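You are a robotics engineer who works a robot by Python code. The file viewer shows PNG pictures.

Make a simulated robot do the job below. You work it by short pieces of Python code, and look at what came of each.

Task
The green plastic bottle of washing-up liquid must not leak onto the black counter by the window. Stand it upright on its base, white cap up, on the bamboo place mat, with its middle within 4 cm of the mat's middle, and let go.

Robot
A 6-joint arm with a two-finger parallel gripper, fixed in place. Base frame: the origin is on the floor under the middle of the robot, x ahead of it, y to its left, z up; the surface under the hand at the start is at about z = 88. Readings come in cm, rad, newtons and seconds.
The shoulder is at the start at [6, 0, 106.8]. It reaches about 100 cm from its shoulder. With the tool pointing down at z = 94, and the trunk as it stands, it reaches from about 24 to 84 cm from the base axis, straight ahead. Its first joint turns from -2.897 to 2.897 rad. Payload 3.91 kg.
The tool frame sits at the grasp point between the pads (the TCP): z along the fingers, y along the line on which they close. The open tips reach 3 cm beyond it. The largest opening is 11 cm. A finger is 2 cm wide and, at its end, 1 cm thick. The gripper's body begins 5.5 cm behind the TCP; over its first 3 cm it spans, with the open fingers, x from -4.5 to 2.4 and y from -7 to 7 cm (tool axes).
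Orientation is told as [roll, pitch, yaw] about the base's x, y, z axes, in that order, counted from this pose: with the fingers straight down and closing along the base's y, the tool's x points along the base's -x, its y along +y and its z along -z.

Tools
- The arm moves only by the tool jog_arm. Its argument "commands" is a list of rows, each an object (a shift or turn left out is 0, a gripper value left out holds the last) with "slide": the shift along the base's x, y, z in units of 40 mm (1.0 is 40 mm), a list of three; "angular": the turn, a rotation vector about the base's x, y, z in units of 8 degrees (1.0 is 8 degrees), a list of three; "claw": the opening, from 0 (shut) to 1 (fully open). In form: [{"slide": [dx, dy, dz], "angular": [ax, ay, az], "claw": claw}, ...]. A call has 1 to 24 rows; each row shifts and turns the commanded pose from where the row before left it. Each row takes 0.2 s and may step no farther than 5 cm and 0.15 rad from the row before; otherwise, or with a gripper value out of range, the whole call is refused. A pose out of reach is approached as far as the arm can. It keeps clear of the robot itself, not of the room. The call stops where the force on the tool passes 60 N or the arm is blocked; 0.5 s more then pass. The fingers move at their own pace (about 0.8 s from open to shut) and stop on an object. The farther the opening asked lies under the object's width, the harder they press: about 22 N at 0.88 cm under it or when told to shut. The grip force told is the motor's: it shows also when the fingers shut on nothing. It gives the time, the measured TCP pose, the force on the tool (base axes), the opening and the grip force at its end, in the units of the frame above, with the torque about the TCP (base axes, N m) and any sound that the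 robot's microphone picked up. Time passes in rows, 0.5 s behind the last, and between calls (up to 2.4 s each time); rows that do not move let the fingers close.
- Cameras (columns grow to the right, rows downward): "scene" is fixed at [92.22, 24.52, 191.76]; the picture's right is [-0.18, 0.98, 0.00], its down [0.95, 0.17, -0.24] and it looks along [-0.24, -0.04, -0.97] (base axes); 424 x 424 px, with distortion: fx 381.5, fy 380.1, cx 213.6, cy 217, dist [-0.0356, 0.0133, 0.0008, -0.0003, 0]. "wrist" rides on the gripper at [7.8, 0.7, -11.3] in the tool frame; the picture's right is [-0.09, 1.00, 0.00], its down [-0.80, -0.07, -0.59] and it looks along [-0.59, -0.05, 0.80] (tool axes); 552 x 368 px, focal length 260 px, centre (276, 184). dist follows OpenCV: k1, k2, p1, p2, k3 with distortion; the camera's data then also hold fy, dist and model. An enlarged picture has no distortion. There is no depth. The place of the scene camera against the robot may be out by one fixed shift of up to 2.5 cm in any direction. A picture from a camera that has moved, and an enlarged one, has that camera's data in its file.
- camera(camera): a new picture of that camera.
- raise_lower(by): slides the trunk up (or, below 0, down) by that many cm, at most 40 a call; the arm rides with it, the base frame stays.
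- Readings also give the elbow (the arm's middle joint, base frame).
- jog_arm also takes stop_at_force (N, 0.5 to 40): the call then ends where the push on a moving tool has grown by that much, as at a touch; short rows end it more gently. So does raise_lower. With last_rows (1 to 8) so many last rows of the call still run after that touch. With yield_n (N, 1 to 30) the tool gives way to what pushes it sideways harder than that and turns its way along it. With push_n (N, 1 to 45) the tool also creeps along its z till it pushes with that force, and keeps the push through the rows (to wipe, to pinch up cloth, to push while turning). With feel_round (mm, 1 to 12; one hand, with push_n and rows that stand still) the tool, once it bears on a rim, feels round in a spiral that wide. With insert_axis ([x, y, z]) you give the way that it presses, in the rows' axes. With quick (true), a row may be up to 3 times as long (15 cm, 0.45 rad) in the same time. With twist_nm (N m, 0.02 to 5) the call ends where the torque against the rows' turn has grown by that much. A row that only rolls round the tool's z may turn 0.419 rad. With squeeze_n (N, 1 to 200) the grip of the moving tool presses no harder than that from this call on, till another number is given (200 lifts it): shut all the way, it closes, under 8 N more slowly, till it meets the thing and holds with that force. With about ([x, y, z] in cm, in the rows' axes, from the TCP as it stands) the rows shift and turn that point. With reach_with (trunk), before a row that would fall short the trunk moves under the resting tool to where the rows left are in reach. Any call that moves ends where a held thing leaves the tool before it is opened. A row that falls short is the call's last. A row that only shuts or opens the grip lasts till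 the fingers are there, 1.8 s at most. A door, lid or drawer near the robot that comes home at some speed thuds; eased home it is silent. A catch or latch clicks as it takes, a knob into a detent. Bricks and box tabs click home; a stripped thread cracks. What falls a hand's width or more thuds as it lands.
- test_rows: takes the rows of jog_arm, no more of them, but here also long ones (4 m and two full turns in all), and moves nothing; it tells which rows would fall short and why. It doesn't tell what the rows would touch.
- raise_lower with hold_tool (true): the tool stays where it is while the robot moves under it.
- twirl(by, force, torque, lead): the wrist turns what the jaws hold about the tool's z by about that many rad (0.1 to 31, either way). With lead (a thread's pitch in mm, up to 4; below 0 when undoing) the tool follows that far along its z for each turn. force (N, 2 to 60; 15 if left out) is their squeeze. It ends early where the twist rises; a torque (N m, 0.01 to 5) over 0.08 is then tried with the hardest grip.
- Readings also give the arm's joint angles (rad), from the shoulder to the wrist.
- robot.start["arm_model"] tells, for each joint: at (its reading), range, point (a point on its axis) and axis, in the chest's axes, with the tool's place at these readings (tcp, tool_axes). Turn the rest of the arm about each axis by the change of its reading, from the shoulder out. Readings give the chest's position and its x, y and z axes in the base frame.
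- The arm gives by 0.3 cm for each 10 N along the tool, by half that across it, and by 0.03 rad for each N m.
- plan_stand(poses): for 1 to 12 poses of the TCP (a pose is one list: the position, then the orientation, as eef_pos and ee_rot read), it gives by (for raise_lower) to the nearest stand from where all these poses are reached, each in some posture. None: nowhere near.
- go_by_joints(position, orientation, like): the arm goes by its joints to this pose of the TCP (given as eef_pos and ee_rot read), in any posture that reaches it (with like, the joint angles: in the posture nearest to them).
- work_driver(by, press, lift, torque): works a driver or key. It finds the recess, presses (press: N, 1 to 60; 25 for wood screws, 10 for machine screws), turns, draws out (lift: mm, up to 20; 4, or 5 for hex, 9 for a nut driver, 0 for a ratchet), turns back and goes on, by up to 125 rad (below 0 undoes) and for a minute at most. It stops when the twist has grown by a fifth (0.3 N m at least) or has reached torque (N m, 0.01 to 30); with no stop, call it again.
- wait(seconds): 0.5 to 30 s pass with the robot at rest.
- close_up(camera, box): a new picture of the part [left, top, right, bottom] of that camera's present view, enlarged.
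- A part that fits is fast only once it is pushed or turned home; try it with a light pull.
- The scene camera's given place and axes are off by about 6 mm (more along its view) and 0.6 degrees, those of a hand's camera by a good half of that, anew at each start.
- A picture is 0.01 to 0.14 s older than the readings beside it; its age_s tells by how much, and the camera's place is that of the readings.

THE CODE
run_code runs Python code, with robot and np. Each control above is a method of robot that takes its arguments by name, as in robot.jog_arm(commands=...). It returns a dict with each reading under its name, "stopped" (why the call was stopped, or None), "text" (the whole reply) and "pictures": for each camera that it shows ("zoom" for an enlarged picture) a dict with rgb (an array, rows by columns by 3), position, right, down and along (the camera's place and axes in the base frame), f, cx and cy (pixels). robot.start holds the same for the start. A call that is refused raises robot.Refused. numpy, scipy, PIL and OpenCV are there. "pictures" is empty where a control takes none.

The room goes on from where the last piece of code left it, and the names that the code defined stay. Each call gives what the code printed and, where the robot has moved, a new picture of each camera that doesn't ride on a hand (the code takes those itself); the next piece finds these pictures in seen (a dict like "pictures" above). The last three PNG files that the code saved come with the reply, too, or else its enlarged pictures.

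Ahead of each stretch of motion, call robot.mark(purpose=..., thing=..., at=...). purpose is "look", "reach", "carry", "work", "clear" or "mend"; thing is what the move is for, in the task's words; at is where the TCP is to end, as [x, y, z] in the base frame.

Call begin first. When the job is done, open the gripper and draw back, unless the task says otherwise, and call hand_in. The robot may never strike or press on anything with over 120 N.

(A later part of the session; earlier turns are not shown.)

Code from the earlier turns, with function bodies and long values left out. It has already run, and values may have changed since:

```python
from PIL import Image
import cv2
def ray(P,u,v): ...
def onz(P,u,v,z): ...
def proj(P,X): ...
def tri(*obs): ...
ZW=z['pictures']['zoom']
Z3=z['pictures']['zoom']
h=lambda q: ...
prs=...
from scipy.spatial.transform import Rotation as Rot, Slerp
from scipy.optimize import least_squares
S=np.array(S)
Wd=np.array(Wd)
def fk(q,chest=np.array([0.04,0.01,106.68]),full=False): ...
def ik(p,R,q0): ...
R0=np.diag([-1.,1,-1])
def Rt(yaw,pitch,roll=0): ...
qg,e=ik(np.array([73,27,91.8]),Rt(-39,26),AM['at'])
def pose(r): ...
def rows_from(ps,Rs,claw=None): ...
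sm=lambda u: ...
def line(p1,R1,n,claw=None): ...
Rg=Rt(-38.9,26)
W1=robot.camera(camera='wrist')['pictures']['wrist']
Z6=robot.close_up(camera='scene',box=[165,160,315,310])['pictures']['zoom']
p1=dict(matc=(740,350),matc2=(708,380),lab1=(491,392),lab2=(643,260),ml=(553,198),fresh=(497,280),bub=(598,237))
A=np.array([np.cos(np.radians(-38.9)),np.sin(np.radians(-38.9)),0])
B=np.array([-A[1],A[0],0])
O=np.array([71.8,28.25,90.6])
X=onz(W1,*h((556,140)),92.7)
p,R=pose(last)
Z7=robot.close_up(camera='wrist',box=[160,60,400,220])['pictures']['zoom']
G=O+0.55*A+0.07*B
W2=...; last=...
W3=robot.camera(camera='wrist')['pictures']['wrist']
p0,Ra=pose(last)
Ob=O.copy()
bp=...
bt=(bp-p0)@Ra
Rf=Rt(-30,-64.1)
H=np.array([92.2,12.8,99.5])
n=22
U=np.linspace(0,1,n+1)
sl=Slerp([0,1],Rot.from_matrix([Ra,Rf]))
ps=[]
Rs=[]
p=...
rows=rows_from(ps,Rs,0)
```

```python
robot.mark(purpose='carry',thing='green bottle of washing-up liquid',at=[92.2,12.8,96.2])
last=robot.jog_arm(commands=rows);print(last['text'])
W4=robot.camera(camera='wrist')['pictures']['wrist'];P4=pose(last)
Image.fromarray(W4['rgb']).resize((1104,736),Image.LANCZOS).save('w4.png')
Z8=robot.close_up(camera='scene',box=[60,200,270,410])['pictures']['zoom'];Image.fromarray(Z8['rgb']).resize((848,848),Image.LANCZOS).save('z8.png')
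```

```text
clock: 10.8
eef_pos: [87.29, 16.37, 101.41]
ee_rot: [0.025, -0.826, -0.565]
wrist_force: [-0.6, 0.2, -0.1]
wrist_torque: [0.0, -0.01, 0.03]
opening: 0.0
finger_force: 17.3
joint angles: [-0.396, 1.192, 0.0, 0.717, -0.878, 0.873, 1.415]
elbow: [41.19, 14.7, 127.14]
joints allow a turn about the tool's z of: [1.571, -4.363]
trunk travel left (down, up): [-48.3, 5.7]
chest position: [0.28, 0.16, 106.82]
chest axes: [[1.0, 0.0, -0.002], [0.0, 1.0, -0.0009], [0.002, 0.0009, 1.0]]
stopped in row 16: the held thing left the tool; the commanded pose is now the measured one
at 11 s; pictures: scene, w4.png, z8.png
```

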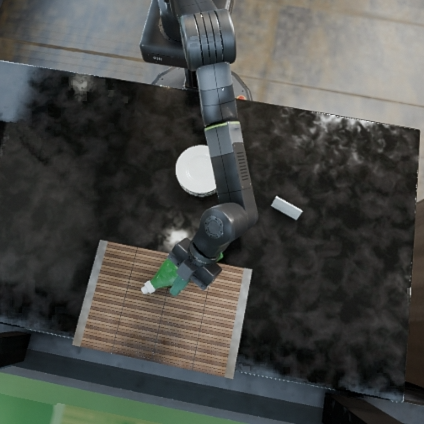

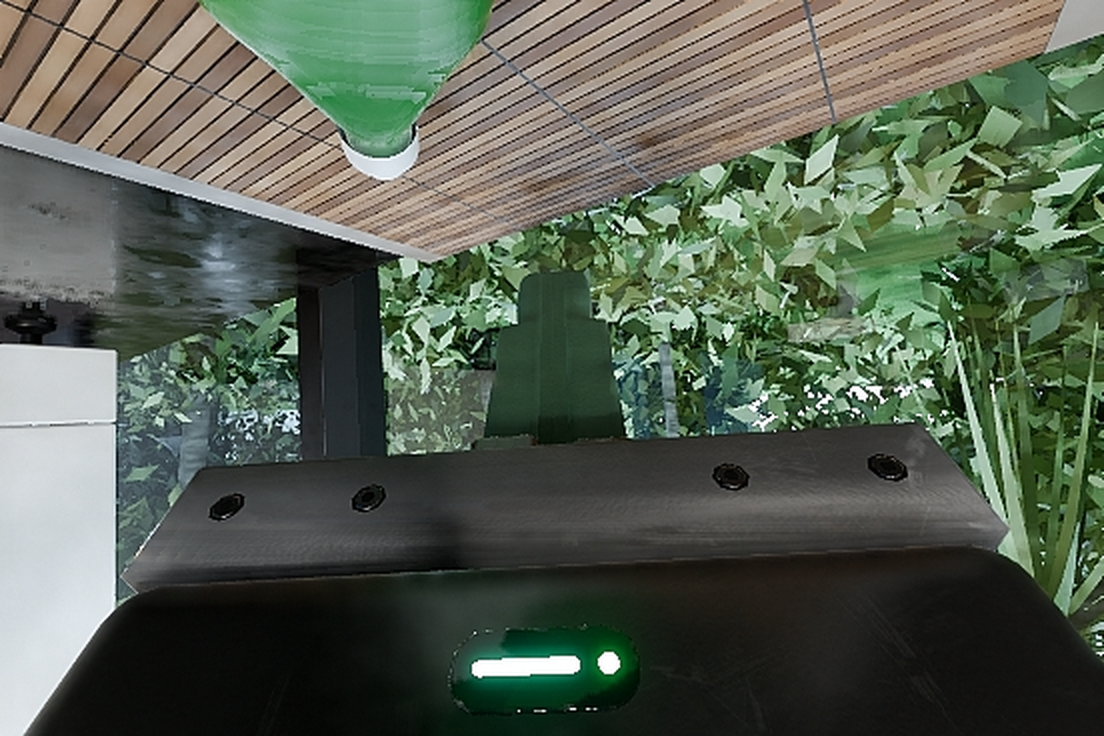

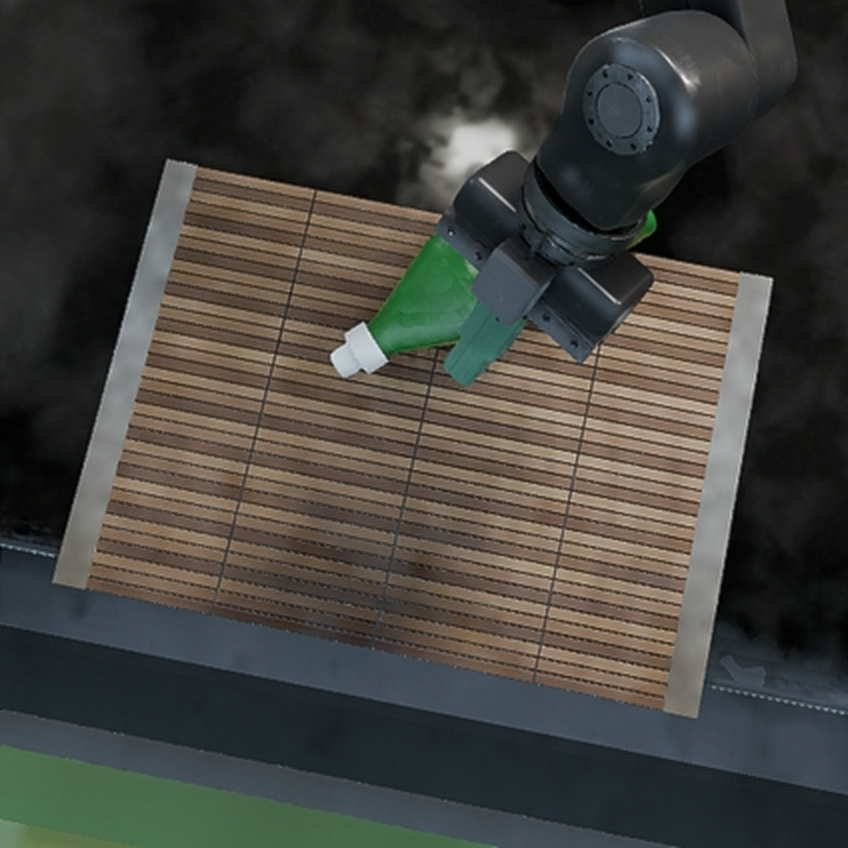

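```python
Z9=robot.close_up(camera='scene',box=[132,215,232,315])['pictures']['zoom'];Image.fromarray(Z9['rgb']).resize((848,848),Image.LANCZOS).save('z9.png')
Z10=robot.close_up(camera='wrist',box=[90,0,270,120])['pictures']['zoom'];Image.fromarray(Z10['rgb']).resize((1104,736),Image.LANCZOS).save('z10.png')
SO=np.array([0.05,0.85,0])
for n,q in dict(tip=(337,367),neck=(378,339),basecorner=(655,215)).items(): print(n,onz(Z8,*h(q),90.7)+SO)
print({k:v for k,v in last.items() if k not in('pictures','text')})
```

```text
tip [90.5  6.2 90.7]
neck [88.26  8.45 90.7 ]
basecorner [76.91 24.93 90.7 ]
{'stopped': 'stopped in row 16: the held thing left the tool; the commanded pose is now the measured one', 'clock': 10.8, 'eef_pos': [87.29, 16.37, 101.41], 'ee_rot': [0.025, -0.826, -0.565], 'wrist_force': [-0.6, 0.2, -0.1], 'wrist_torque': [0.0, -0.01, 0.03], 'opening': 0.0, 'finger_force': 17.3, 'joint angles': [-0.396, 1.192, 0.0, 0.717, -0.878, 0.873, 1.415], 'elbow': [41.19, 14.7, 127.14], "joints allow a turn about the tool's z of": [1.571, -4.363], 'trunk travel left (down, up)': [-48.3, 5.7], 'chest position': [0.28, 0.16, 106.82], 'chest axes': [[1.0, 0.0, -0.002], [0.0, 1.0, -0.0009], [0.002, 0.0009, 1.0]], 'stopped in row 16': 'the held thing left the tool; the commanded pose is now the measured one'}
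at 11 s; pictures: z9.png, z10.png
```

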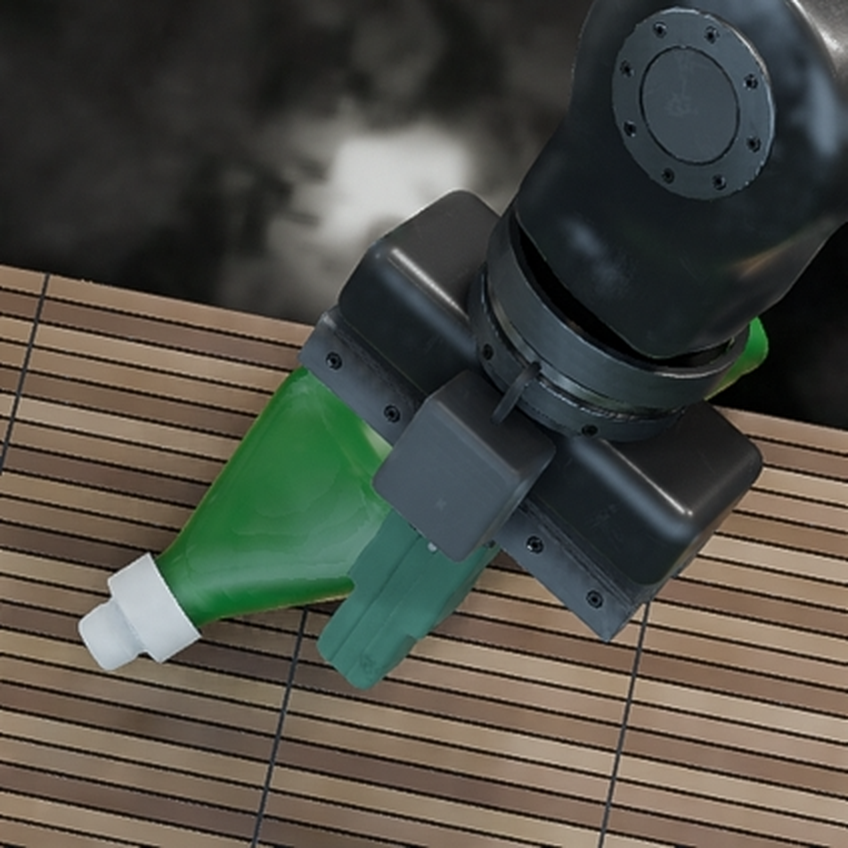

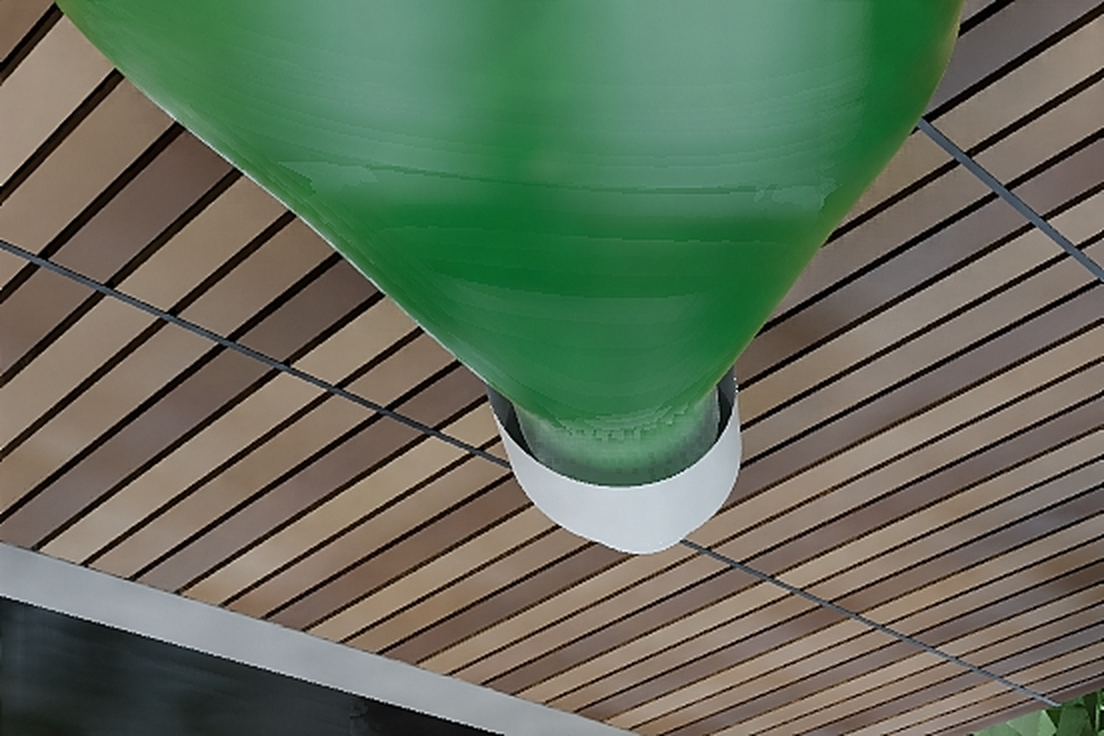

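```python
p6=np.array([71.84,28.11,100.99]);R6=Rot.from_euler('xyz',[0.001,0.455,-0.674]).as_matrix()@R0
for n,v in dict(cam=[7.8,.7,-11.3],cam2=[9.3,2.2,-10.5],cam3=[10,2.2,-12.3],cam4=[10,-.8,-12.3],tip=[0,6,3]).items(): print(n,proj(Z6,p6+R6@np.array(v)-SO)*2)
for q in [(512,243),(525,239),(556,280),(553,298),(533,315)]:
    print(q,[(R6.T@(onz(Z6,*h(q),z)+SO-p6)).round(1) for z in(113.5,115,116.5)])
print('capcentre',tri((Z10,*h((613,390))),({**Z9,'position':Z9['position']+SO},*h((175,596)))))
A2=np.array([np.cos(np.radians(-44)),np.sin(np.radians(-44)),0]);B2=np.array([-A2[1],A2[0],0]);tip=np.array([90.5,6.2,90.7])
for t in(-10,-5,0,4,8,12):
    g=tip-11.8*A2;g[2]=91.8
    print(t,g,ik(g-np.array([.25,.15,0]),Rt(-44,t),qg))
    print(robot.test_rows(commands=line(g,Rt(-44,t),1))['text'])
```

```text
cam [498.56 293.37]
cam2 [559.13 294.2 ]
cam3 [562.65 283.5 ]
cam4 [506.97 223.96]
tip [530.39 485.77]
(512, 243) [array([ 9.1, -0.6, -9.5]), array([  9.4,  -0.4, -11. ]), array([  9.7,  -0.2, -12.5])]
(525, 239) [array([ 9.6, -0.4, -9.3]), array([  9.8,  -0.2, -10.8]), array([ 10.1,   0. , -12.3])]
(556, 280) [array([ 9.4,  1.6, -9.3]), array([  9.6,   1.8, -10.9]), array([  9.9,   1.9, -12.4])]
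(553, 298) [array([ 8.9,  2. , -9.6]), array([  9.1,   2.2, -11.1]), array([  9.4,   2.4, -12.6])]
(533, 315) [array([  7.9,   2. , -10. ]), array([  8.2,   2.2, -11.6]), array([  8.6,   2.3, -13.1])]
capcentre (array([88.46,  8.42, 91.11]), [0.06, 0.06])
-10 [82.01 14.4  91.8 ] (array([-0.31,  1.31,  0.  ,  0.45, -0.16,  1.3 ,  1.12]), np.float64(3.2265022925672614e-14))
every row is in reach
-5 [82.01 14.4  91.8 ] (array([-0.29,  1.34,  0.  ,  0.36, -0.08,  1.4 ,  1.07]), np.float64(2.047376717605799e-14))
every row is in reach
0 [82.01 14.4  91.8 ] (array([-0.27,  1.38,  0.  ,  0.26, -0.  ,  1.5 ,  1.04]), np.float64(2.480837394102622e-10))
every row is in reach
4 [82.01 14.4  91.8 ] (array([-0.26,  1.42,  0.  ,  0.16,  0.06,  1.59,  1.02]), np.float64(3.796531786540134e-14))
every row is in reach
8 [82.01 14.4  91.8 ] (array([-0.24,  1.47,  0.  ,  0.05,  0.12,  1.7 ,  1.02]), np.float64(3.2515205595160106e-13))
every row is in reach
12 [82.01 14.4  91.8 ] (array([-0.22,  1.55,  0.  , -0.13,  0.18,  1.83,  1.03]), np.float64(5.509305161374685e-13))
would fall short: row 1 (row 1: joint 3 at its end (1 is at the shoulder); short by 1.1 cm and 0.105 rad; no clear posture reaches the last pose from here; it does with the tool turned by [0.367, -0.349, -0.105] rad about the base axes; with reach_with the robot looks for a place from which the rows are in reach)
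at 11 s; pictures: scene
```

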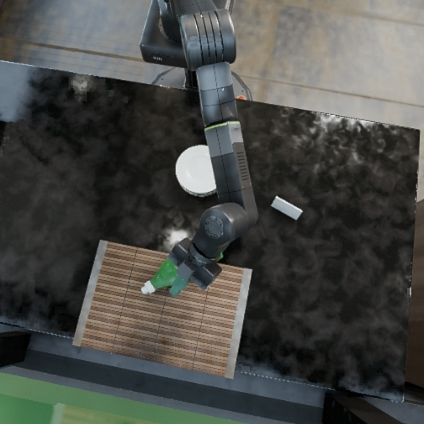

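```python
g=tip-11.6*A2;g[2]=98
rows=line(g,Rt(-44,-2),10,1.0)
t=robot.test_rows(commands=rows)['text'];print(t)
if t.startswith('every'):
    robot.mark(purpose='mend',thing='green bottle of washing-up liquid',at=[round(g[0],1),round(g[1],1),91.7])
    last=robot.jog_arm(commands=rows);print(last['text'])
    W5=robot.camera(camera='wrist')['pictures']['wrist'];P5=pose(last)
    Image.fromarray(W5['rgb']).resize((1104,736),Image.LANCZOS).save('w5.png')
    Z11=robot.close_up(camera='scene',box=[132,215,232,315])['pictures']['zoom'];Image.fromarray(Z11['rgb']).resize((848,848),Image.LANCZOS).save('z11.png')
```

```text
every row is in reach
clock: 13.3
eef_pos: [82.23, 14.26, 98.09]
ee_rot: [0.003, -0.04, -0.767]
wrist_force: [-0.2, 0.0, 0.5]
wrist_torque: [-0.01, -0.01, 0.0]
opening: 10.97
finger_force: 0.1
joint angles: [-0.278, 1.312, 0.0, 0.234, -0.033, 1.569, 1.044]
elbow: [44.81, 10.81, 122.7]
joints allow a turn about the tool's z of: [1.92, -4.014]
trunk travel left (down, up): [-48.3, 5.7]
chest position: [0.31, 0.13, 106.82]
chest axes: [[1.0, 0.0, -0.0023], [0.0, 1.0, -0.0006], [0.0023, 0.0006, 1.0]]
at 13 s; pictures: scene, w5.png, z11.png
```

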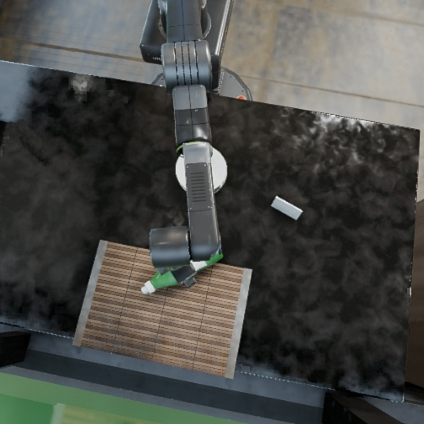

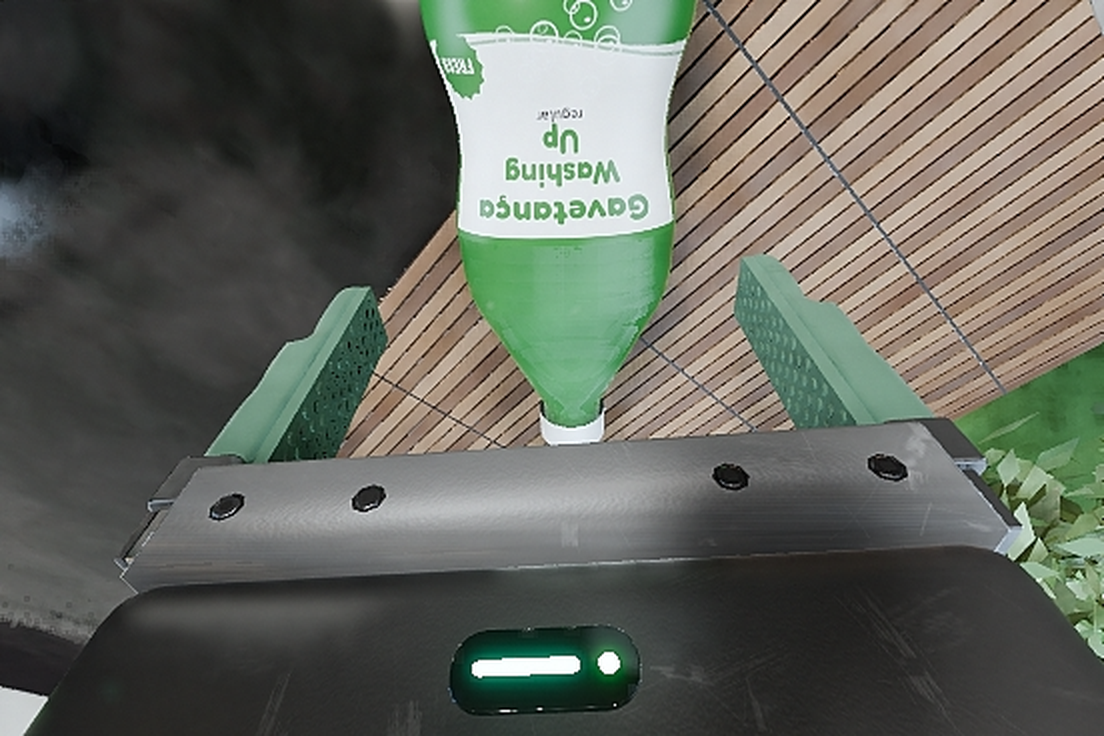

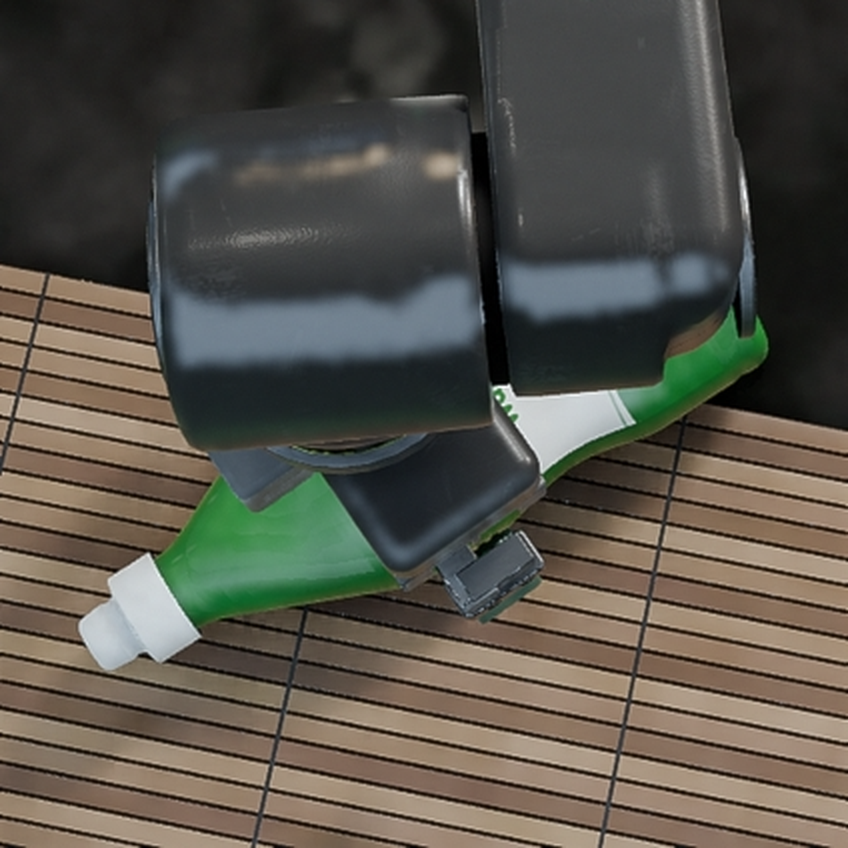

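```python
F=dict(ml=((538,181),(539,121),None),bub2=((586,290),(577,207),(583,13)),fresh=((405,366),(441,268),(456,66)),reg=((558,426),(557,312),(560,114)),G=((698,566),(660,415),(638,208)),a=((440,578),(473,425),(487,210)),Up=((561,463),(560,340),(561,138)))
Rb0=np.c_[A,B,[0,0,1]];Tb0=O-7.3*A+0.1*B;Tb0[2]=90.5
M={}
for n,(a_,b_,c_) in F.items():
    X,e=tri((Z7,*h(a_)),(W2,*h(b_)));M[n]=Rb0.T@(X-Tb0);print(n,M[n],e)
# surface model
prof=lambda s:np.interp(s+0.6,S,Wd)/2
def surf(P,u,v,Rb,Tb):
    o,d=ray(P,u,v);o=Rb.T@(o-Tb);d=Rb.T@d
    L=np.arange(5,40,.01);X=o+L[:,None]*d;w=prof(X[:,0]);k=((np.abs(X[:,1])/w)**2.5+(np.abs(X[:,2])/(w*2.5/4))**2.5<1)&(X[:,0]>0)
    return X[k.argmax()] if k.any() else None
for n,(a_,b_,c_) in F.items():
    M[n]=surf(W2,*h(b_),Rb0,Tb0);print(n,surf(Z7,*h(a_),Rb0,Tb0),M[n])
sh=lambda P:{**P,'position':P['position']+SO}
M['capb']=np.array([(onz(sh(Z3),*h((150,672)),90.5)-Tb0)@A,0,0]);M['tip']=np.array([(onz(sh(Z3),*h((66,745)),90.5)-Tb0)@A,0,0]);M['lab2']=Rb0.T@(np.array([72.31,32.27,92.09])-Tb0)
print(M['capb'],M['tip'])
def fit(obs,Ri,Ti):
    def f(x):
        R=Rot.from_rotvec(x[:3]).as_matrix()@Ri;T=Ti+x[3:];e=[]
        for P,q,m in obs:
            o,d=ray(P,*q);v=R@m+T-o;e+=list(v-d*(v@d))
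        return e
    r=least_squares(f,np.zeros(6));R=Rot.from_rotvec(r.x[:3]).as_matrix()@Ri
    return R,Ti+r.x[3:],np.linalg.norm(np.reshape(r.fun,(-1,3)),axis=1)
obs=[(W5,h(c_),M[n]) for n,(a_,b_,c_) in F.items() if c_]+[(W5,h((572,409)),M['capb']),(Z10,h((613,390)),M['capb']),(sh(Z11),h((175,596)),M['capb']),(sh(Z11),h((93,648)),M['tip']),(sh(Z11),h((636,423)),M['lab2'])]
Rb,Tb,e=fit(obs,np.c_[A2,B2,[0,0,1]],tip-22.5*A2);print(Rot.from_matrix(Rb).as_euler('xyz',degrees=True),Tb,e,Tb+Rb@[11,0,0])
for q in [(457,200),(676,190),(464,270),(670,265)]: print(Rb.T@(onz(W5,*h(q),90.85)-Tb))
```

```text
ml [ 2.33 -0.15  2.07] [0.02, 0.02]
bub2 [4.24 0.59 1.36] [0.01, 0.01]
fresh [ 5.43 -2.76  2.4 ] [0.05, 0.05]
reg [6.44 0.05 6.46] [0.03, 0.03]
G [9.4  2.27 2.59] [0.06, 0.06]
a [ 9.26 -2.37  2.85] [0.04, 0.04]
Up [7.09 0.01 5.06] [0.01, 0.01]
ml [ 2.38 -0.11  2.51] [ 2.45 -0.15  2.51]
bub2 [4.3  0.6  2.49] [4.37 0.56 2.49]
fresh [ 5.38 -2.83  1.85] [ 5.46 -2.94  1.76]
reg [ 6.67 -0.07  2.19] [ 6.76 -0.1   2.17]
G [9.46 2.36 2.11] [9.55 2.28 2.15]
a [ 9.38 -2.51  2.03] [ 9.51 -2.52  2.06]
Up [ 7.35 -0.06  2.15] [ 7.46 -0.09  2.15]
[19.63  0.    0.  ] [22.68  0.    0.  ]
[ -0.11  -4.48 -46.5 ] [74.89 22.81 89.72] [0.06 0.09 0.03 0.09 0.05 0.06 0.1  0.12 0.19 0.05 0.05] [82.44 14.86 90.58]
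[ 9.61 -3.8   0.38]
[9.59 3.93 0.39]
[12.36 -3.96  0.16]
[12.5   4.01  0.17]
at 13 s; pictures: none, as the robot has not moved
```

```python
def f(x):
    R=Rot.from_euler('xyz',x[:3],degrees=True).as_matrix();T=np.array([x[3],x[4],90.4]);e=[]
    for P,q,m in obs:
        o,d=ray(P,*q);v=R@m+T-o;e+=list(v-d*(v@d))
    return e
r=least_squares(f,[0,-1.5,-46,74.9,22.8]);Rb=Rot.from_euler('xyz',r.x[:3],degrees=True).as_matrix();Tb=np.array([*r.x[3:],90.4]);print(r.x,np.linalg.norm(np.reshape(r.fun,(-1,3)),axis=1))
g=Tb+Rb@[11.1,0,0];print(g);g[2]=91.5
Rg2=Rt(r.x[2],3)
rows=line(g,Rg2,7,1.0)
t=robot.test_rows(commands=rows)['text'];print(t)
if t.startswith('every') and np.linalg.norm(g[:2]-[82.35,14.95])<0.5:
    robot.mark(purpose='mend',thing='green bottle of washing-up liquid',at=g.round(2).tolist())
    last=robot.jog_arm(commands=rows);print(last['text'])
    if last['stopped'] is None and np.linalg.norm(np.array(last['eef_pos'])-g)<0.5 and np.linalg.norm(last['wrist_force'])<5:
        W6=robot.camera(camera='wrist')['pictures']['wrist'];P6=pose(last)
        Image.fromarray(W6['rgb']).resize((1104,736),Image.LANCZOS).save('w6.png')
        last=robot.jog_arm(commands=[{'claw':0}]);print(last['text'])
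    W7=robot.camera(camera='wrist')['pictures']['wrist'];P7=pose(last)
    Image.fromarray(W7['rgb']).resize((1104,736),Image.LANCZOS).save('w7.png')
```

```text
[  1.51  -2.66 -46.79  74.88  22.98] [0.06 0.04 0.08 0.08 0.08 0.13 0.08 0.11 0.28 0.14 0.06]
[82.47 14.9  90.92]
every row is in reach
clock: 14.8
eef_pos: [82.4, 14.99, 91.48]
ee_rot: [-0.007, 0.056, -0.82]
wrist_force: [-1.0, 0.6, 3.0]
wrist_torque: [0.12, -0.06, 0.07]
opening: 10.92
finger_force: 0.0
joint angles: [-0.265, 1.443, 0.0, 0.122, 0.045, 1.604, 1.087]
elbow: [46.99, 11.0, 116.95]
joints allow a turn about the tool's z of: [1.92, -4.014]
trunk travel left (down, up): [-48.3, 5.7]
chest position: [0.31, 0.14, 106.82]
chest axes: [[1.0, 0.0, -0.0022], [0.0, 1.0, -0.0007], [0.0022, 0.0007, 1.0]]
clock: 16.0
eef_pos: [82.44, 14.94, 91.45]
ee_rot: [0.0, 0.056, -0.819]
wrist_force: [0.6, -1.1, 2.0]
mean force: [0.71, 0.4, 2.48]
wrist_torque: [0.0, -0.04, -0.04]
opening: 7.82
finger_force: 21.8
joint angles: [-0.264, 1.438, 0.0, 0.136, 0.049, 1.592, 1.082]
elbow: [46.36, 10.96, 117.3]
joints allow a turn about the tool's z of: [1.92, -4.014]
trunk travel left (down, up): [-48.3, 5.7]
chest position: [0.32, 0.13, 106.82]
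chest axes: [[1.0, -0.0001, -0.0023], [0.0001, 1.0, -0.0006], [0.0023, 0.0006, 1.0]]
at 16 s; pictures: scene, w6.png, w7.png
```

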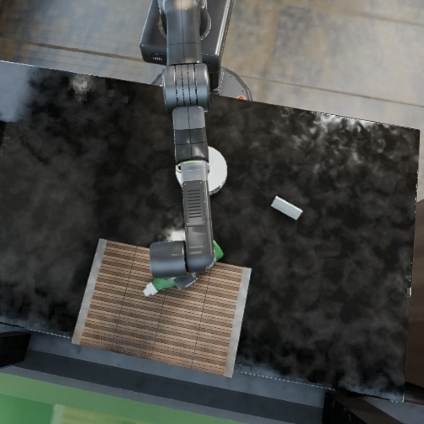

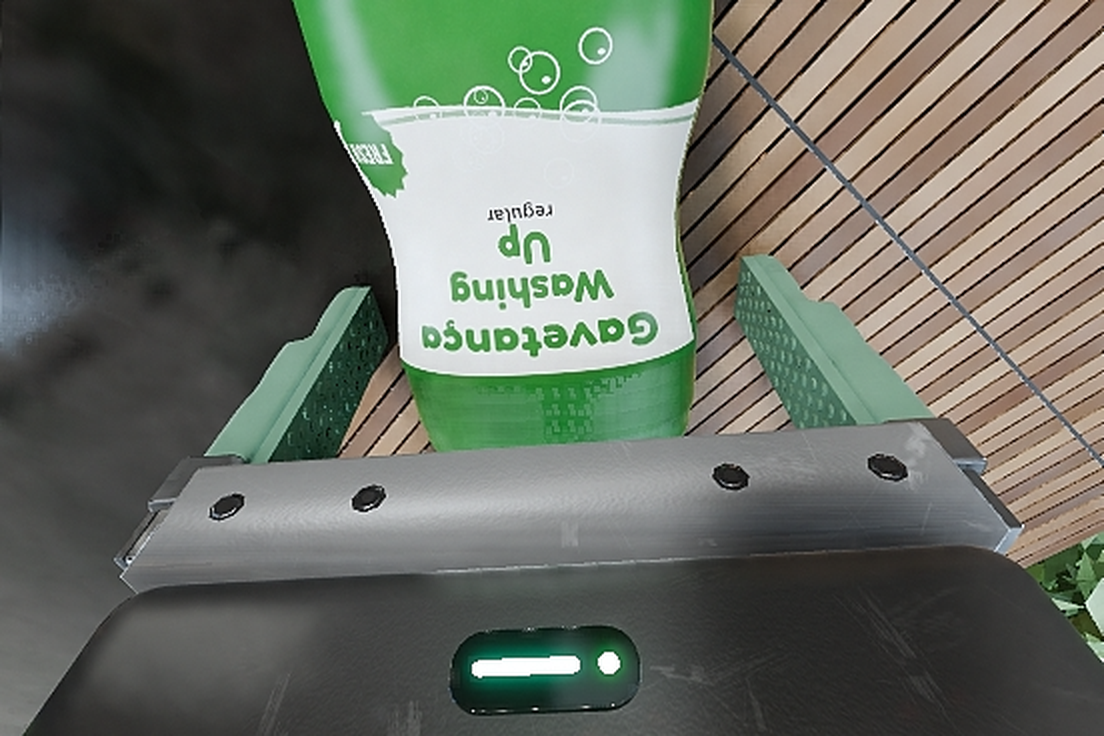

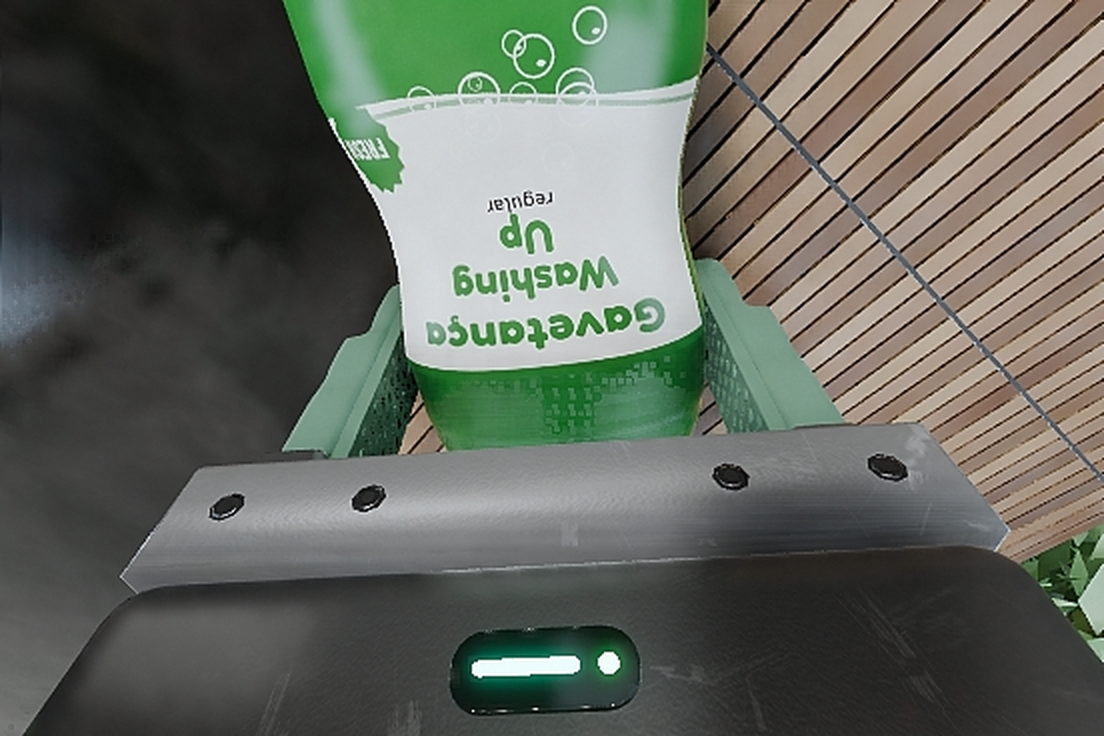

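```python
M['bub1']=surf(W2,*h((618,190)),Rb0,Tb0)
f6=dict(bub1=(595,45),bub2=(539,73),fresh=(368,153),reg=(520,214),G=(640,327),a=(433,338),Up=(524,244))
f7=dict(bub1=(590,24),bub2=(533,56),fresh=(362,149),reg=(520,202),G=(646,316),a=(438,333),Up=(526,234))
for Wx,ff in((W6,f6),(W7,f7)):
    R_,T_,e=fit([(Wx,h(q),M[n]) for n,q in ff.items()],Rb,Tb);print(Rot.from_matrix(R_).as_euler('xyz',degrees=True),T_,e,T_+R_@[11,0,0],T_+R_@M['tip'])
Z12=robot.close_up(camera='scene',box=[132,215,232,315])['pictures']['zoom'];Image.fromarray(Z12['rgb']).resize((848,848),Image.LANCZOS).save('z12.png')
```

```text
[  0.62   0.2  -46.48] [74.83 22.8  90.67] [0.   0.01 0.01 0.03 0.01 0.01 0.04] [82.41 14.82 90.63] [90.45  6.35 90.59]
[  1.3    1.34 -44.08] [74.34 22.94 90.95] [0.   0.01 0.04 0.02 0.05 0.03 0.05] [82.24 15.29 90.7 ] [90.62  7.16 90.42]
at 16 s; pictures: z12.png
```

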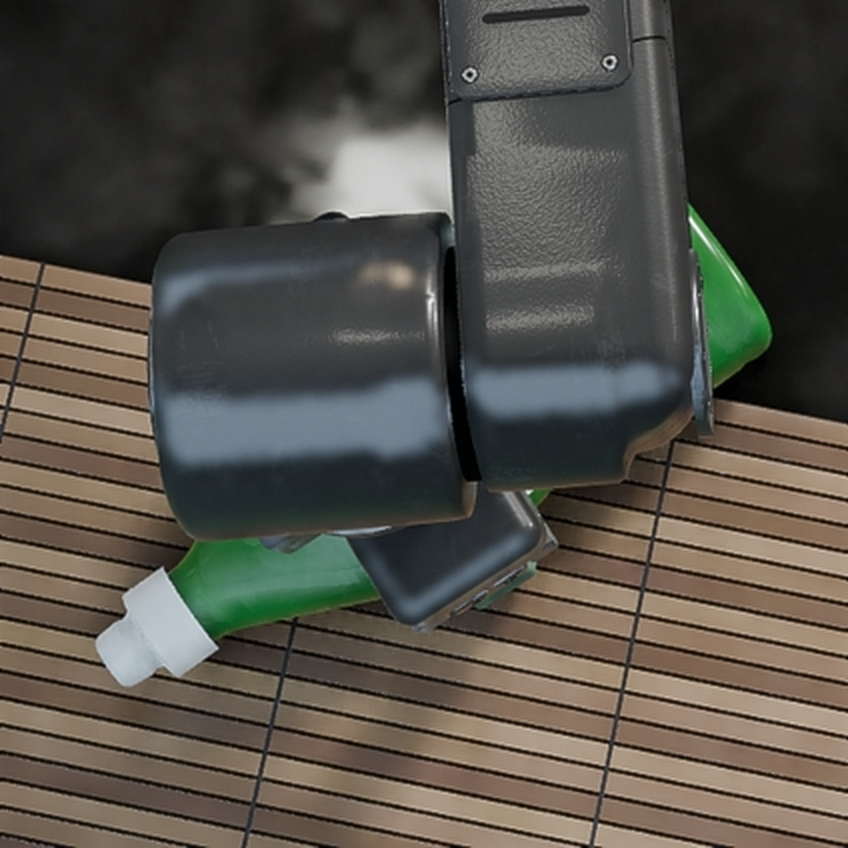

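```python
p0,Ra=pose(last);Rbt7=Ra.T@R_;Tbt7=Ra.T@(T_-p0)
edge=T_+R_@[0,0,-2.5];et=Ra.T@(edge-p0);ax=Ra[:,1]
n=8;ps=[];Rs=[]
for u in np.linspace(0,1,n+1):
    R=Rot.from_rotvec(-ax*np.radians(25)*sm(u)).as_matrix()@Ra
    ps.append(edge+[0,0,0.6*sm(u)]-R@et);Rs.append(R)
rows=rows_from(ps,Rs,0)
robot.mark(purpose='carry',thing='green bottle of washing-up liquid',at=[92.3,12.3,99.5])
last=robot.jog_arm(commands=rows);print(last['text'],ps[-1])
W8=robot.camera(camera='wrist')['pictures']['wrist'];P8=pose(last)
Image.fromarray(W8['rgb']).resize((1104,736),Image.LANCZOS).save('w8.png')
```

```text
clock: 17.9
eef_pos: [80.78, 16.64, 96.39]
ee_rot: [0.001, -0.38, -0.82]
wrist_force: [-0.7, -0.4, -4.0]
wrist_torque: [-0.01, 0.0, 0.01]
opening: 7.81
finger_force: 22.0
joint angles: [-0.391, 1.201, 0.0, 0.62, -0.38, 1.206, 1.328]
elbow: [41.3, 14.86, 127.02]
joints allow a turn about the tool's z of: [1.571, -4.189]
trunk travel left (down, up): [-48.3, 5.7]
chest position: [0.32, 0.17, 106.81]
chest axes: [[1.0, 0.0, -0.0024], [0.0, 1.0, -0.0011], [0.0024, 0.0011, 1.0]] [80.84 16.65 96.6 ]
at 18 s; pictures: scene, w8.png
```

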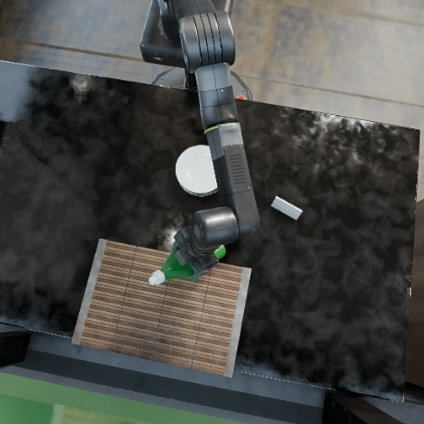

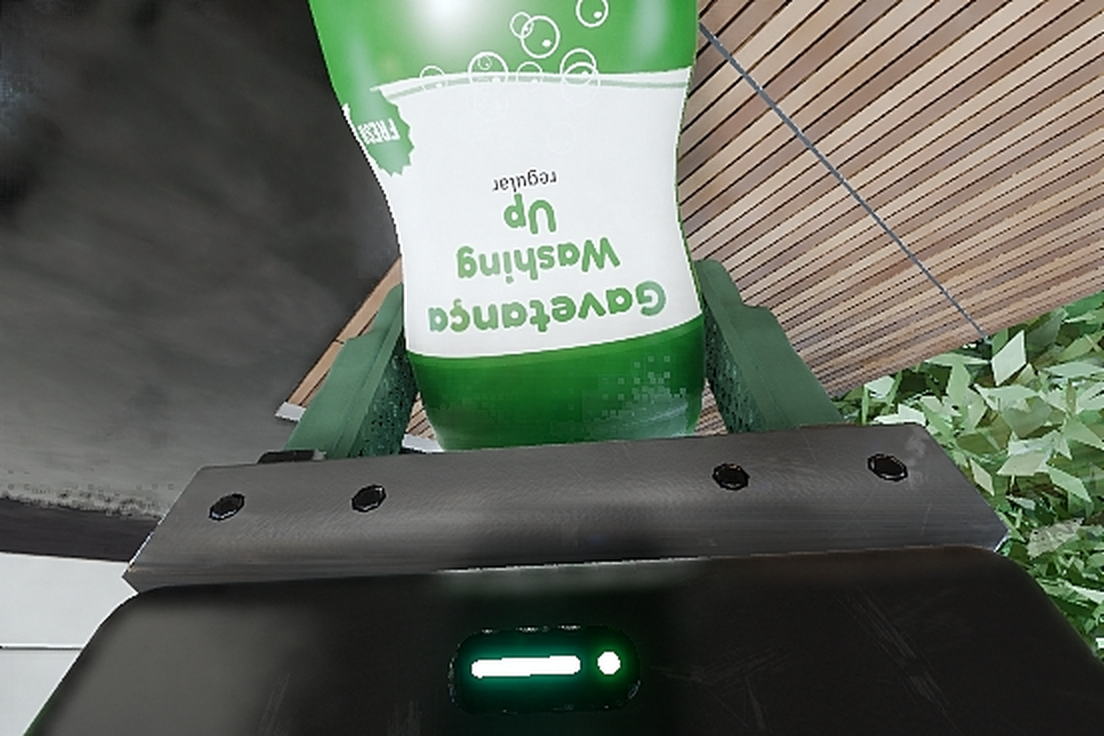

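```python
def track(Wa,fa,Wb,guess=None,rad=30):
    ga=cv2.resize(Wa['rgb'],None,fx=2,fy=2,interpolation=cv2.INTER_CUBIC)[...,0].astype(np.float32);gb=cv2.resize(Wb['rgb'],None,fx=2,fy=2,interpolation=cv2.INTER_CUBIC)[...,0].astype(np.float32)
    pad=120;ga=cv2.GaussianBlur(np.pad(ga,pad,mode='edge'),(0,0),1.2);gb=cv2.GaussianBlur(np.pad(gb,pad,mode='edge'),(0,0),1.2);out={}
    for n,q in fa.items():
        u,v=np.round(q).astype(int)+pad;gu,gv=np.round((guess or fa)[n]).astype(int)+pad;w=16
        r=cv2.matchTemplate(gb[gv-w-rad:gv+w+rad+1,gu-w-rad:gu+w+rad+1],ga[v-w:v+w+1,u-w:u+w+1],cv2.TM_CCOEFF_NORMED)
        j,i=np.unravel_index(r.argmax(),r.shape)
        if r.max()>.7: out[n]=(int(gu-pad+i-rad),int(gv-pad+j-rad))
    return out
def report(Wx,Px,ff,extra=[]):
    p,R=Px
    R_,T_,e=fit([(Wx,h(q),M[n]) for n,q in ff.items()]+extra,R@Rbt7,p+R@Tbt7)
    print('axis',R_[:,0].round(3).tolist(),'elev',np.degrees(np.arcsin(R_[2,0])).round(1),'base',T_,'edge',T_+R_@[0.3,0,-2.3],'err',e)
    print('  tcp in bottle',R_.T@(p-T_),'rel',Rot.from_matrix(R_.T@R@R0).as_euler('xyz',degrees=True))
    return R_,T_
f8=track(W7,f7,W8);print(f8)
report(W7,P7,f7);report(W8,P8,f8)
W9=robot.camera(camera='wrist')['pictures']['wrist'];f9=track(W7,f7,W9);print(f9);R_,T_=report(W9,P8,f9)
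Z13=robot.close_up(camera='scene',box=[132,215,232,315])['pictures']['zoom'];Image.fromarray(Z13['rgb']).resize((848,848),Image.LANCZOS).save('z13.png')
print(proj(sh(Z13),T_+R_@M['tip'])*2,proj(sh(Z13),T_+R_@[0,3.8,0])*2)
```

```text
{'bub2': (539, 37), 'fresh': (372, 132), 'reg': (524, 181), 'G': (647, 299), 'a': (440, 318), 'Up': (530, 214)}
axis [0.718, -0.696, -0.023] elev -1.3 base [74.34 22.94 90.95] edge [74.55 22.8  88.65] err [0.   0.01 0.04 0.02 0.05 0.03 0.05]
  tcp in bottle [11.37 -0.09  0.77] rel [-1.23  1.81 -2.88]
axis [0.628, -0.611, 0.481] elev 28.8 base [73.98 23.28 90.2 ] edge [74.92 22.28 88.33] err [0.01 0.05 0.03 0.05 0.02 0.06]
  tcp in bottle [11.31 -0.05  0.85] rel [ 0.41  7.03 -2.38]
{'bub2': (539, 37), 'fresh': (372, 133), 'reg': (524, 181), 'G': (647, 299), 'a': (440, 318), 'Up': (530, 214)}
axis [0.629, -0.61, 0.483] elev 28.9 base [73.98 23.26 90.19] edge [74.92 22.25 88.32] err [0.01 0.06 0.03 0.05 0.02 0.06]
  tcp in bottle [11.3  -0.05  0.85] rel [ 0.51  7.13 -2.44]
[154.2  568.33] [796.56 327.32]
at 18 s; pictures: z13.png
```

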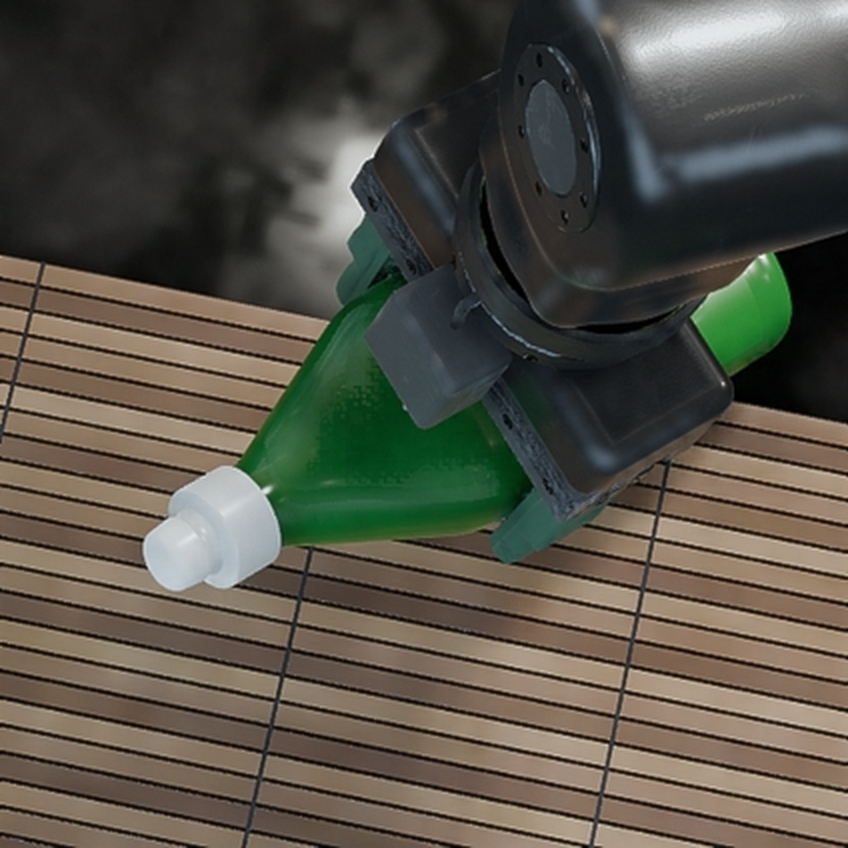

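```python
p0,Ra=pose(last);Rbt7=Ra.T@R_;Tbt7=Ra.T@(T_-p0)
edge=T_+R_@[0.6,0,-1.9];et=Ra.T@(edge-p0);ax=R_[:,1].copy();ax[2]=0;ax/=np.linalg.norm(ax);fw=np.cross(ax,[0,0,1])
n=15;ps=[];Rs=[]
for u in np.linspace(0,1,n+1):
    th=np.radians(52)*sm(u)
    R=Rot.from_rotvec(-ax*th).as_matrix()@Ra
    ps.append(edge-fw*0.6*th+[0,0,0.5*sm((u-.6)/.4)]-R@et);Rs.append(R)
rows=rows_from(ps,Rs,0)
print(ps[-1],'wrist',ps[-1]-20.5*Rs[-1][:,2],'cam',ps[-1]+Rs[-1]@[10,.7,-11.3])
t=robot.test_rows(commands=rows)['text'];print(t)
if t.startswith('every'):
    last=robot.jog_arm(commands=rows);print(last['text'])
    W10=robot.camera(camera='wrist')['pictures']['wrist'];P10=pose(last)
    Image.fromarray(W10['rgb']).resize((1104,736),Image.LANCZOS).save('w10.png')
    f10=track(W8,f8,W10,rad=40);print(f10);R_,T_=report(W10,P10,f10)
```

```text
[ 73.99  23.43 100.32] wrist [ 60.25  37.53 106.05] cam [65.17 33.89 93.9 ]
every row is in reach
clock: 21.4
eef_pos: [74.05, 23.54, 100.35]
ee_rot: [0.083, -1.291, -0.886]
wrist_force: [-0.1, -0.1, -6.2]
wrist_torque: [0.01, 0.0, -0.01]
opening: 7.75
finger_force: 21.7
joint angles: [-0.62, 1.161, 0.0, 1.119, -1.45, 1.276, 2.267]
elbow: [36.58, 21.77, 128.61]
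joints allow a turn about the tool's z of: [0.698, -5.236]
trunk travel left (down, up): [-48.3, 5.7]
chest position: [0.29, 0.22, 106.81]
chest axes: [[1.0, 0.0, -0.0021], [0.0, 1.0, -0.0015], [0.0021, 0.0015, 1.0]]
{'bub2': (542, 30), 'G': (647, 290), 'a': (441, 310), 'Up': (532, 205)}
axis [0.021, -0.002, 1.0] elev 88.8 base [74.4  23.02 89.04] edge [76.02 21.39 89.3 ] err [0.01 0.02 0.02 0.02]
  tcp in bottle [11.3  -0.03  0.79] rel [-0.82 15.04 -2.3 ]
at 21 s; pictures: scene, w10.png
```

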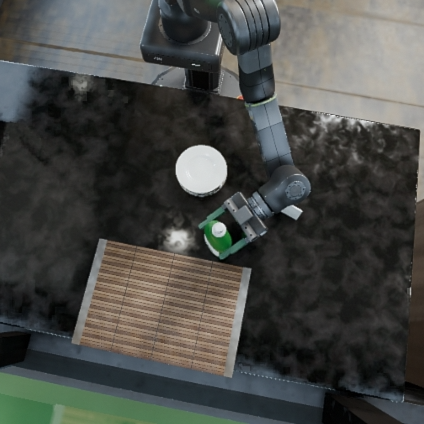

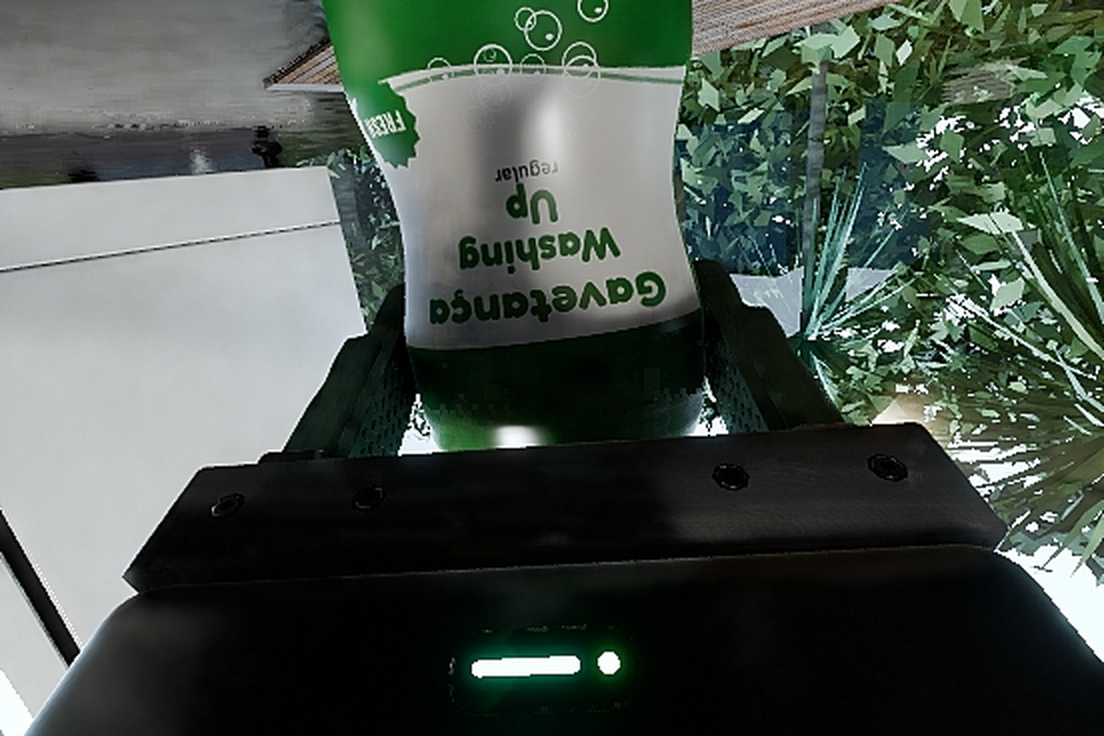

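```python
Z14=robot.close_up(camera='scene',box=[60,200,270,410])['pictures']['zoom'];Image.fromarray(Z14['rgb']).resize((848,848),Image.LANCZOS).save('z14.png')
f10.update(fresh=(380,123),reg=(527,172))
W11=robot.camera(camera='wrist')['pictures']['wrist'];f11=track(W10,f10,W11);print(f11);R_,T_=report(W11,P10,f11)
print(proj(sh(Z14),T_+R_@M['tip'])*2)
p0,Ra=pose(last)
Rz=Rot.from_euler('z',17,degrees=True).as_matrix();C=np.array([92.95,11.9,89.8])
H=C+Rz@(p0-T_);print(H,ik(H,Rz@Ra,last['joint angles']))
```

```text
{'bub2': (542, 30), 'G': (647, 290), 'a': (441, 310), 'Up': (532, 205), 'fresh': (380, 123), 'reg': (527, 172)}
axis [0.07, -0.051, 0.996] elev 85.0 base [73.91 23.43 88.94] edge [75.49 21.73 89.04] err [0.01 0.03 0.01 0.04 0.03 0.03]
  tcp in bottle [11.38 -0.01  0.96] rel [ 1.04 11.1  -1.99]
[619.01 122.66]
[ 93.05  12.05 101.21] (array([-0.29,  1.32,  0.  ,  0.73, -1.67,  0.76,  2.  ]), np.float64(6.071642269798647e-13))
at 21 s; pictures: z14.png
```

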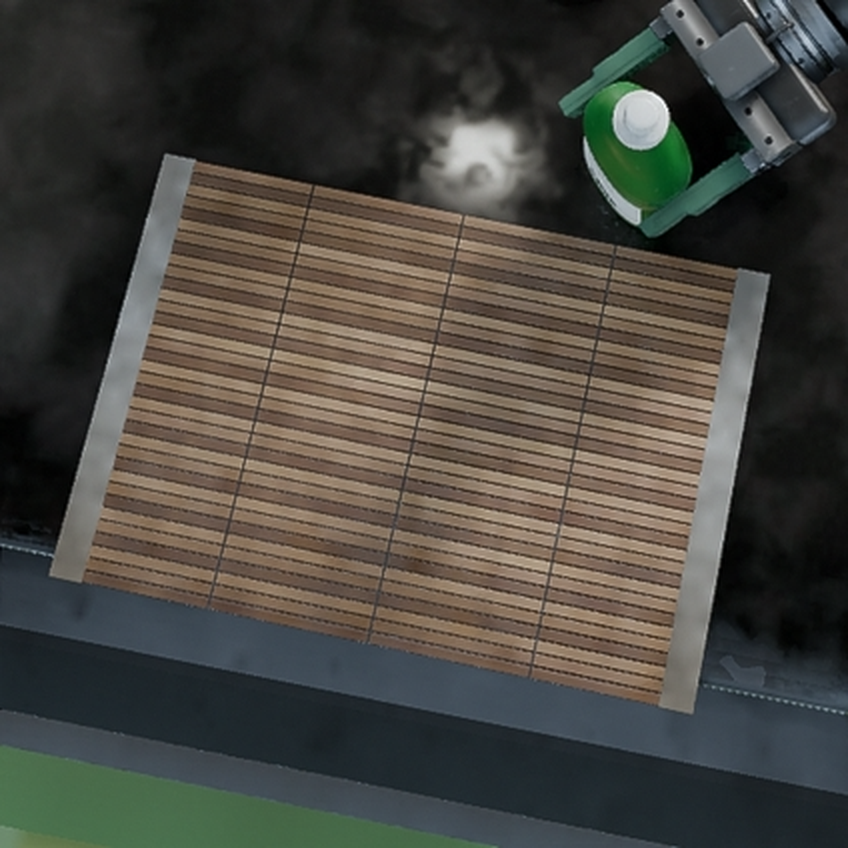

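```python
for sy in(-1,1):
    for sx in(-1,1): print(sy,sx,proj(sh(Z14),p0+Ra@np.array([sx,4.4*sy,3]))*2)
R_,T_=report(W11,P10,f11,[(sh(Z14),h((645,108)),M['tip'])])
mat=np.array([onz(sh(Z14),*h(q),88.4) for q in [(165,154),(770,273),(693,714),(49,575)]]);print(mat,mat.mean(0))
Z15=robot.close_up(camera='scene',box=[185,195,257,267])['pictures']['zoom'];im=np.array(Image.fromarray(Z15['rgb']).resize((848,848),Image.LANCZOS))
for sy in(-1,1):
    for sx in(-1,1): cv2.circle(im,tuple((proj(sh(Z15),p0+Ra@np.array([sx,3.9*sy,3]))*2).astype(int).tolist()),3,(255,0,0),-1)
for s_,a_,b_ in[(22.68,.9,.9),(19.63,1.5,1.5),(12,4,2.5),(.5,4,2.5)]:
    for th in np.arange(0,6.28,.2): cv2.circle(im,tuple((proj(sh(Z15),T_+R_@[s_,a_*np.cos(th),b_*np.sin(th)])*2).astype(int).tolist()),1,(255,255,0),-1)
Image.fromarray(im).save('z15.png')
```

```text
-1 -1 [561.49 110.54]
-1 1 [570.36 112.99]
1 -1 [640.67 228.68]
1 1 [648.09 228.74]
axis [0.003, 0.031, 1.0] elev 88.2 base [74.42 22.76 89.1 ] edge [75.96 21.07 89.45] err [0.01 0.06 0.07 0.02 0.07 0.04 0.01]
  tcp in bottle [11.26 -0.01  0.59] rel [ 1.79 17.21 -2.13]
[[ 78.47  -9.19  88.4 ]
 [ 79.07  33.29  88.4 ]
 [107.51  32.83  88.4 ]
 [106.73  -9.62  88.4 ]] [92.95 11.83 88.4 ]
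at 21 s; pictures: z15.png
```

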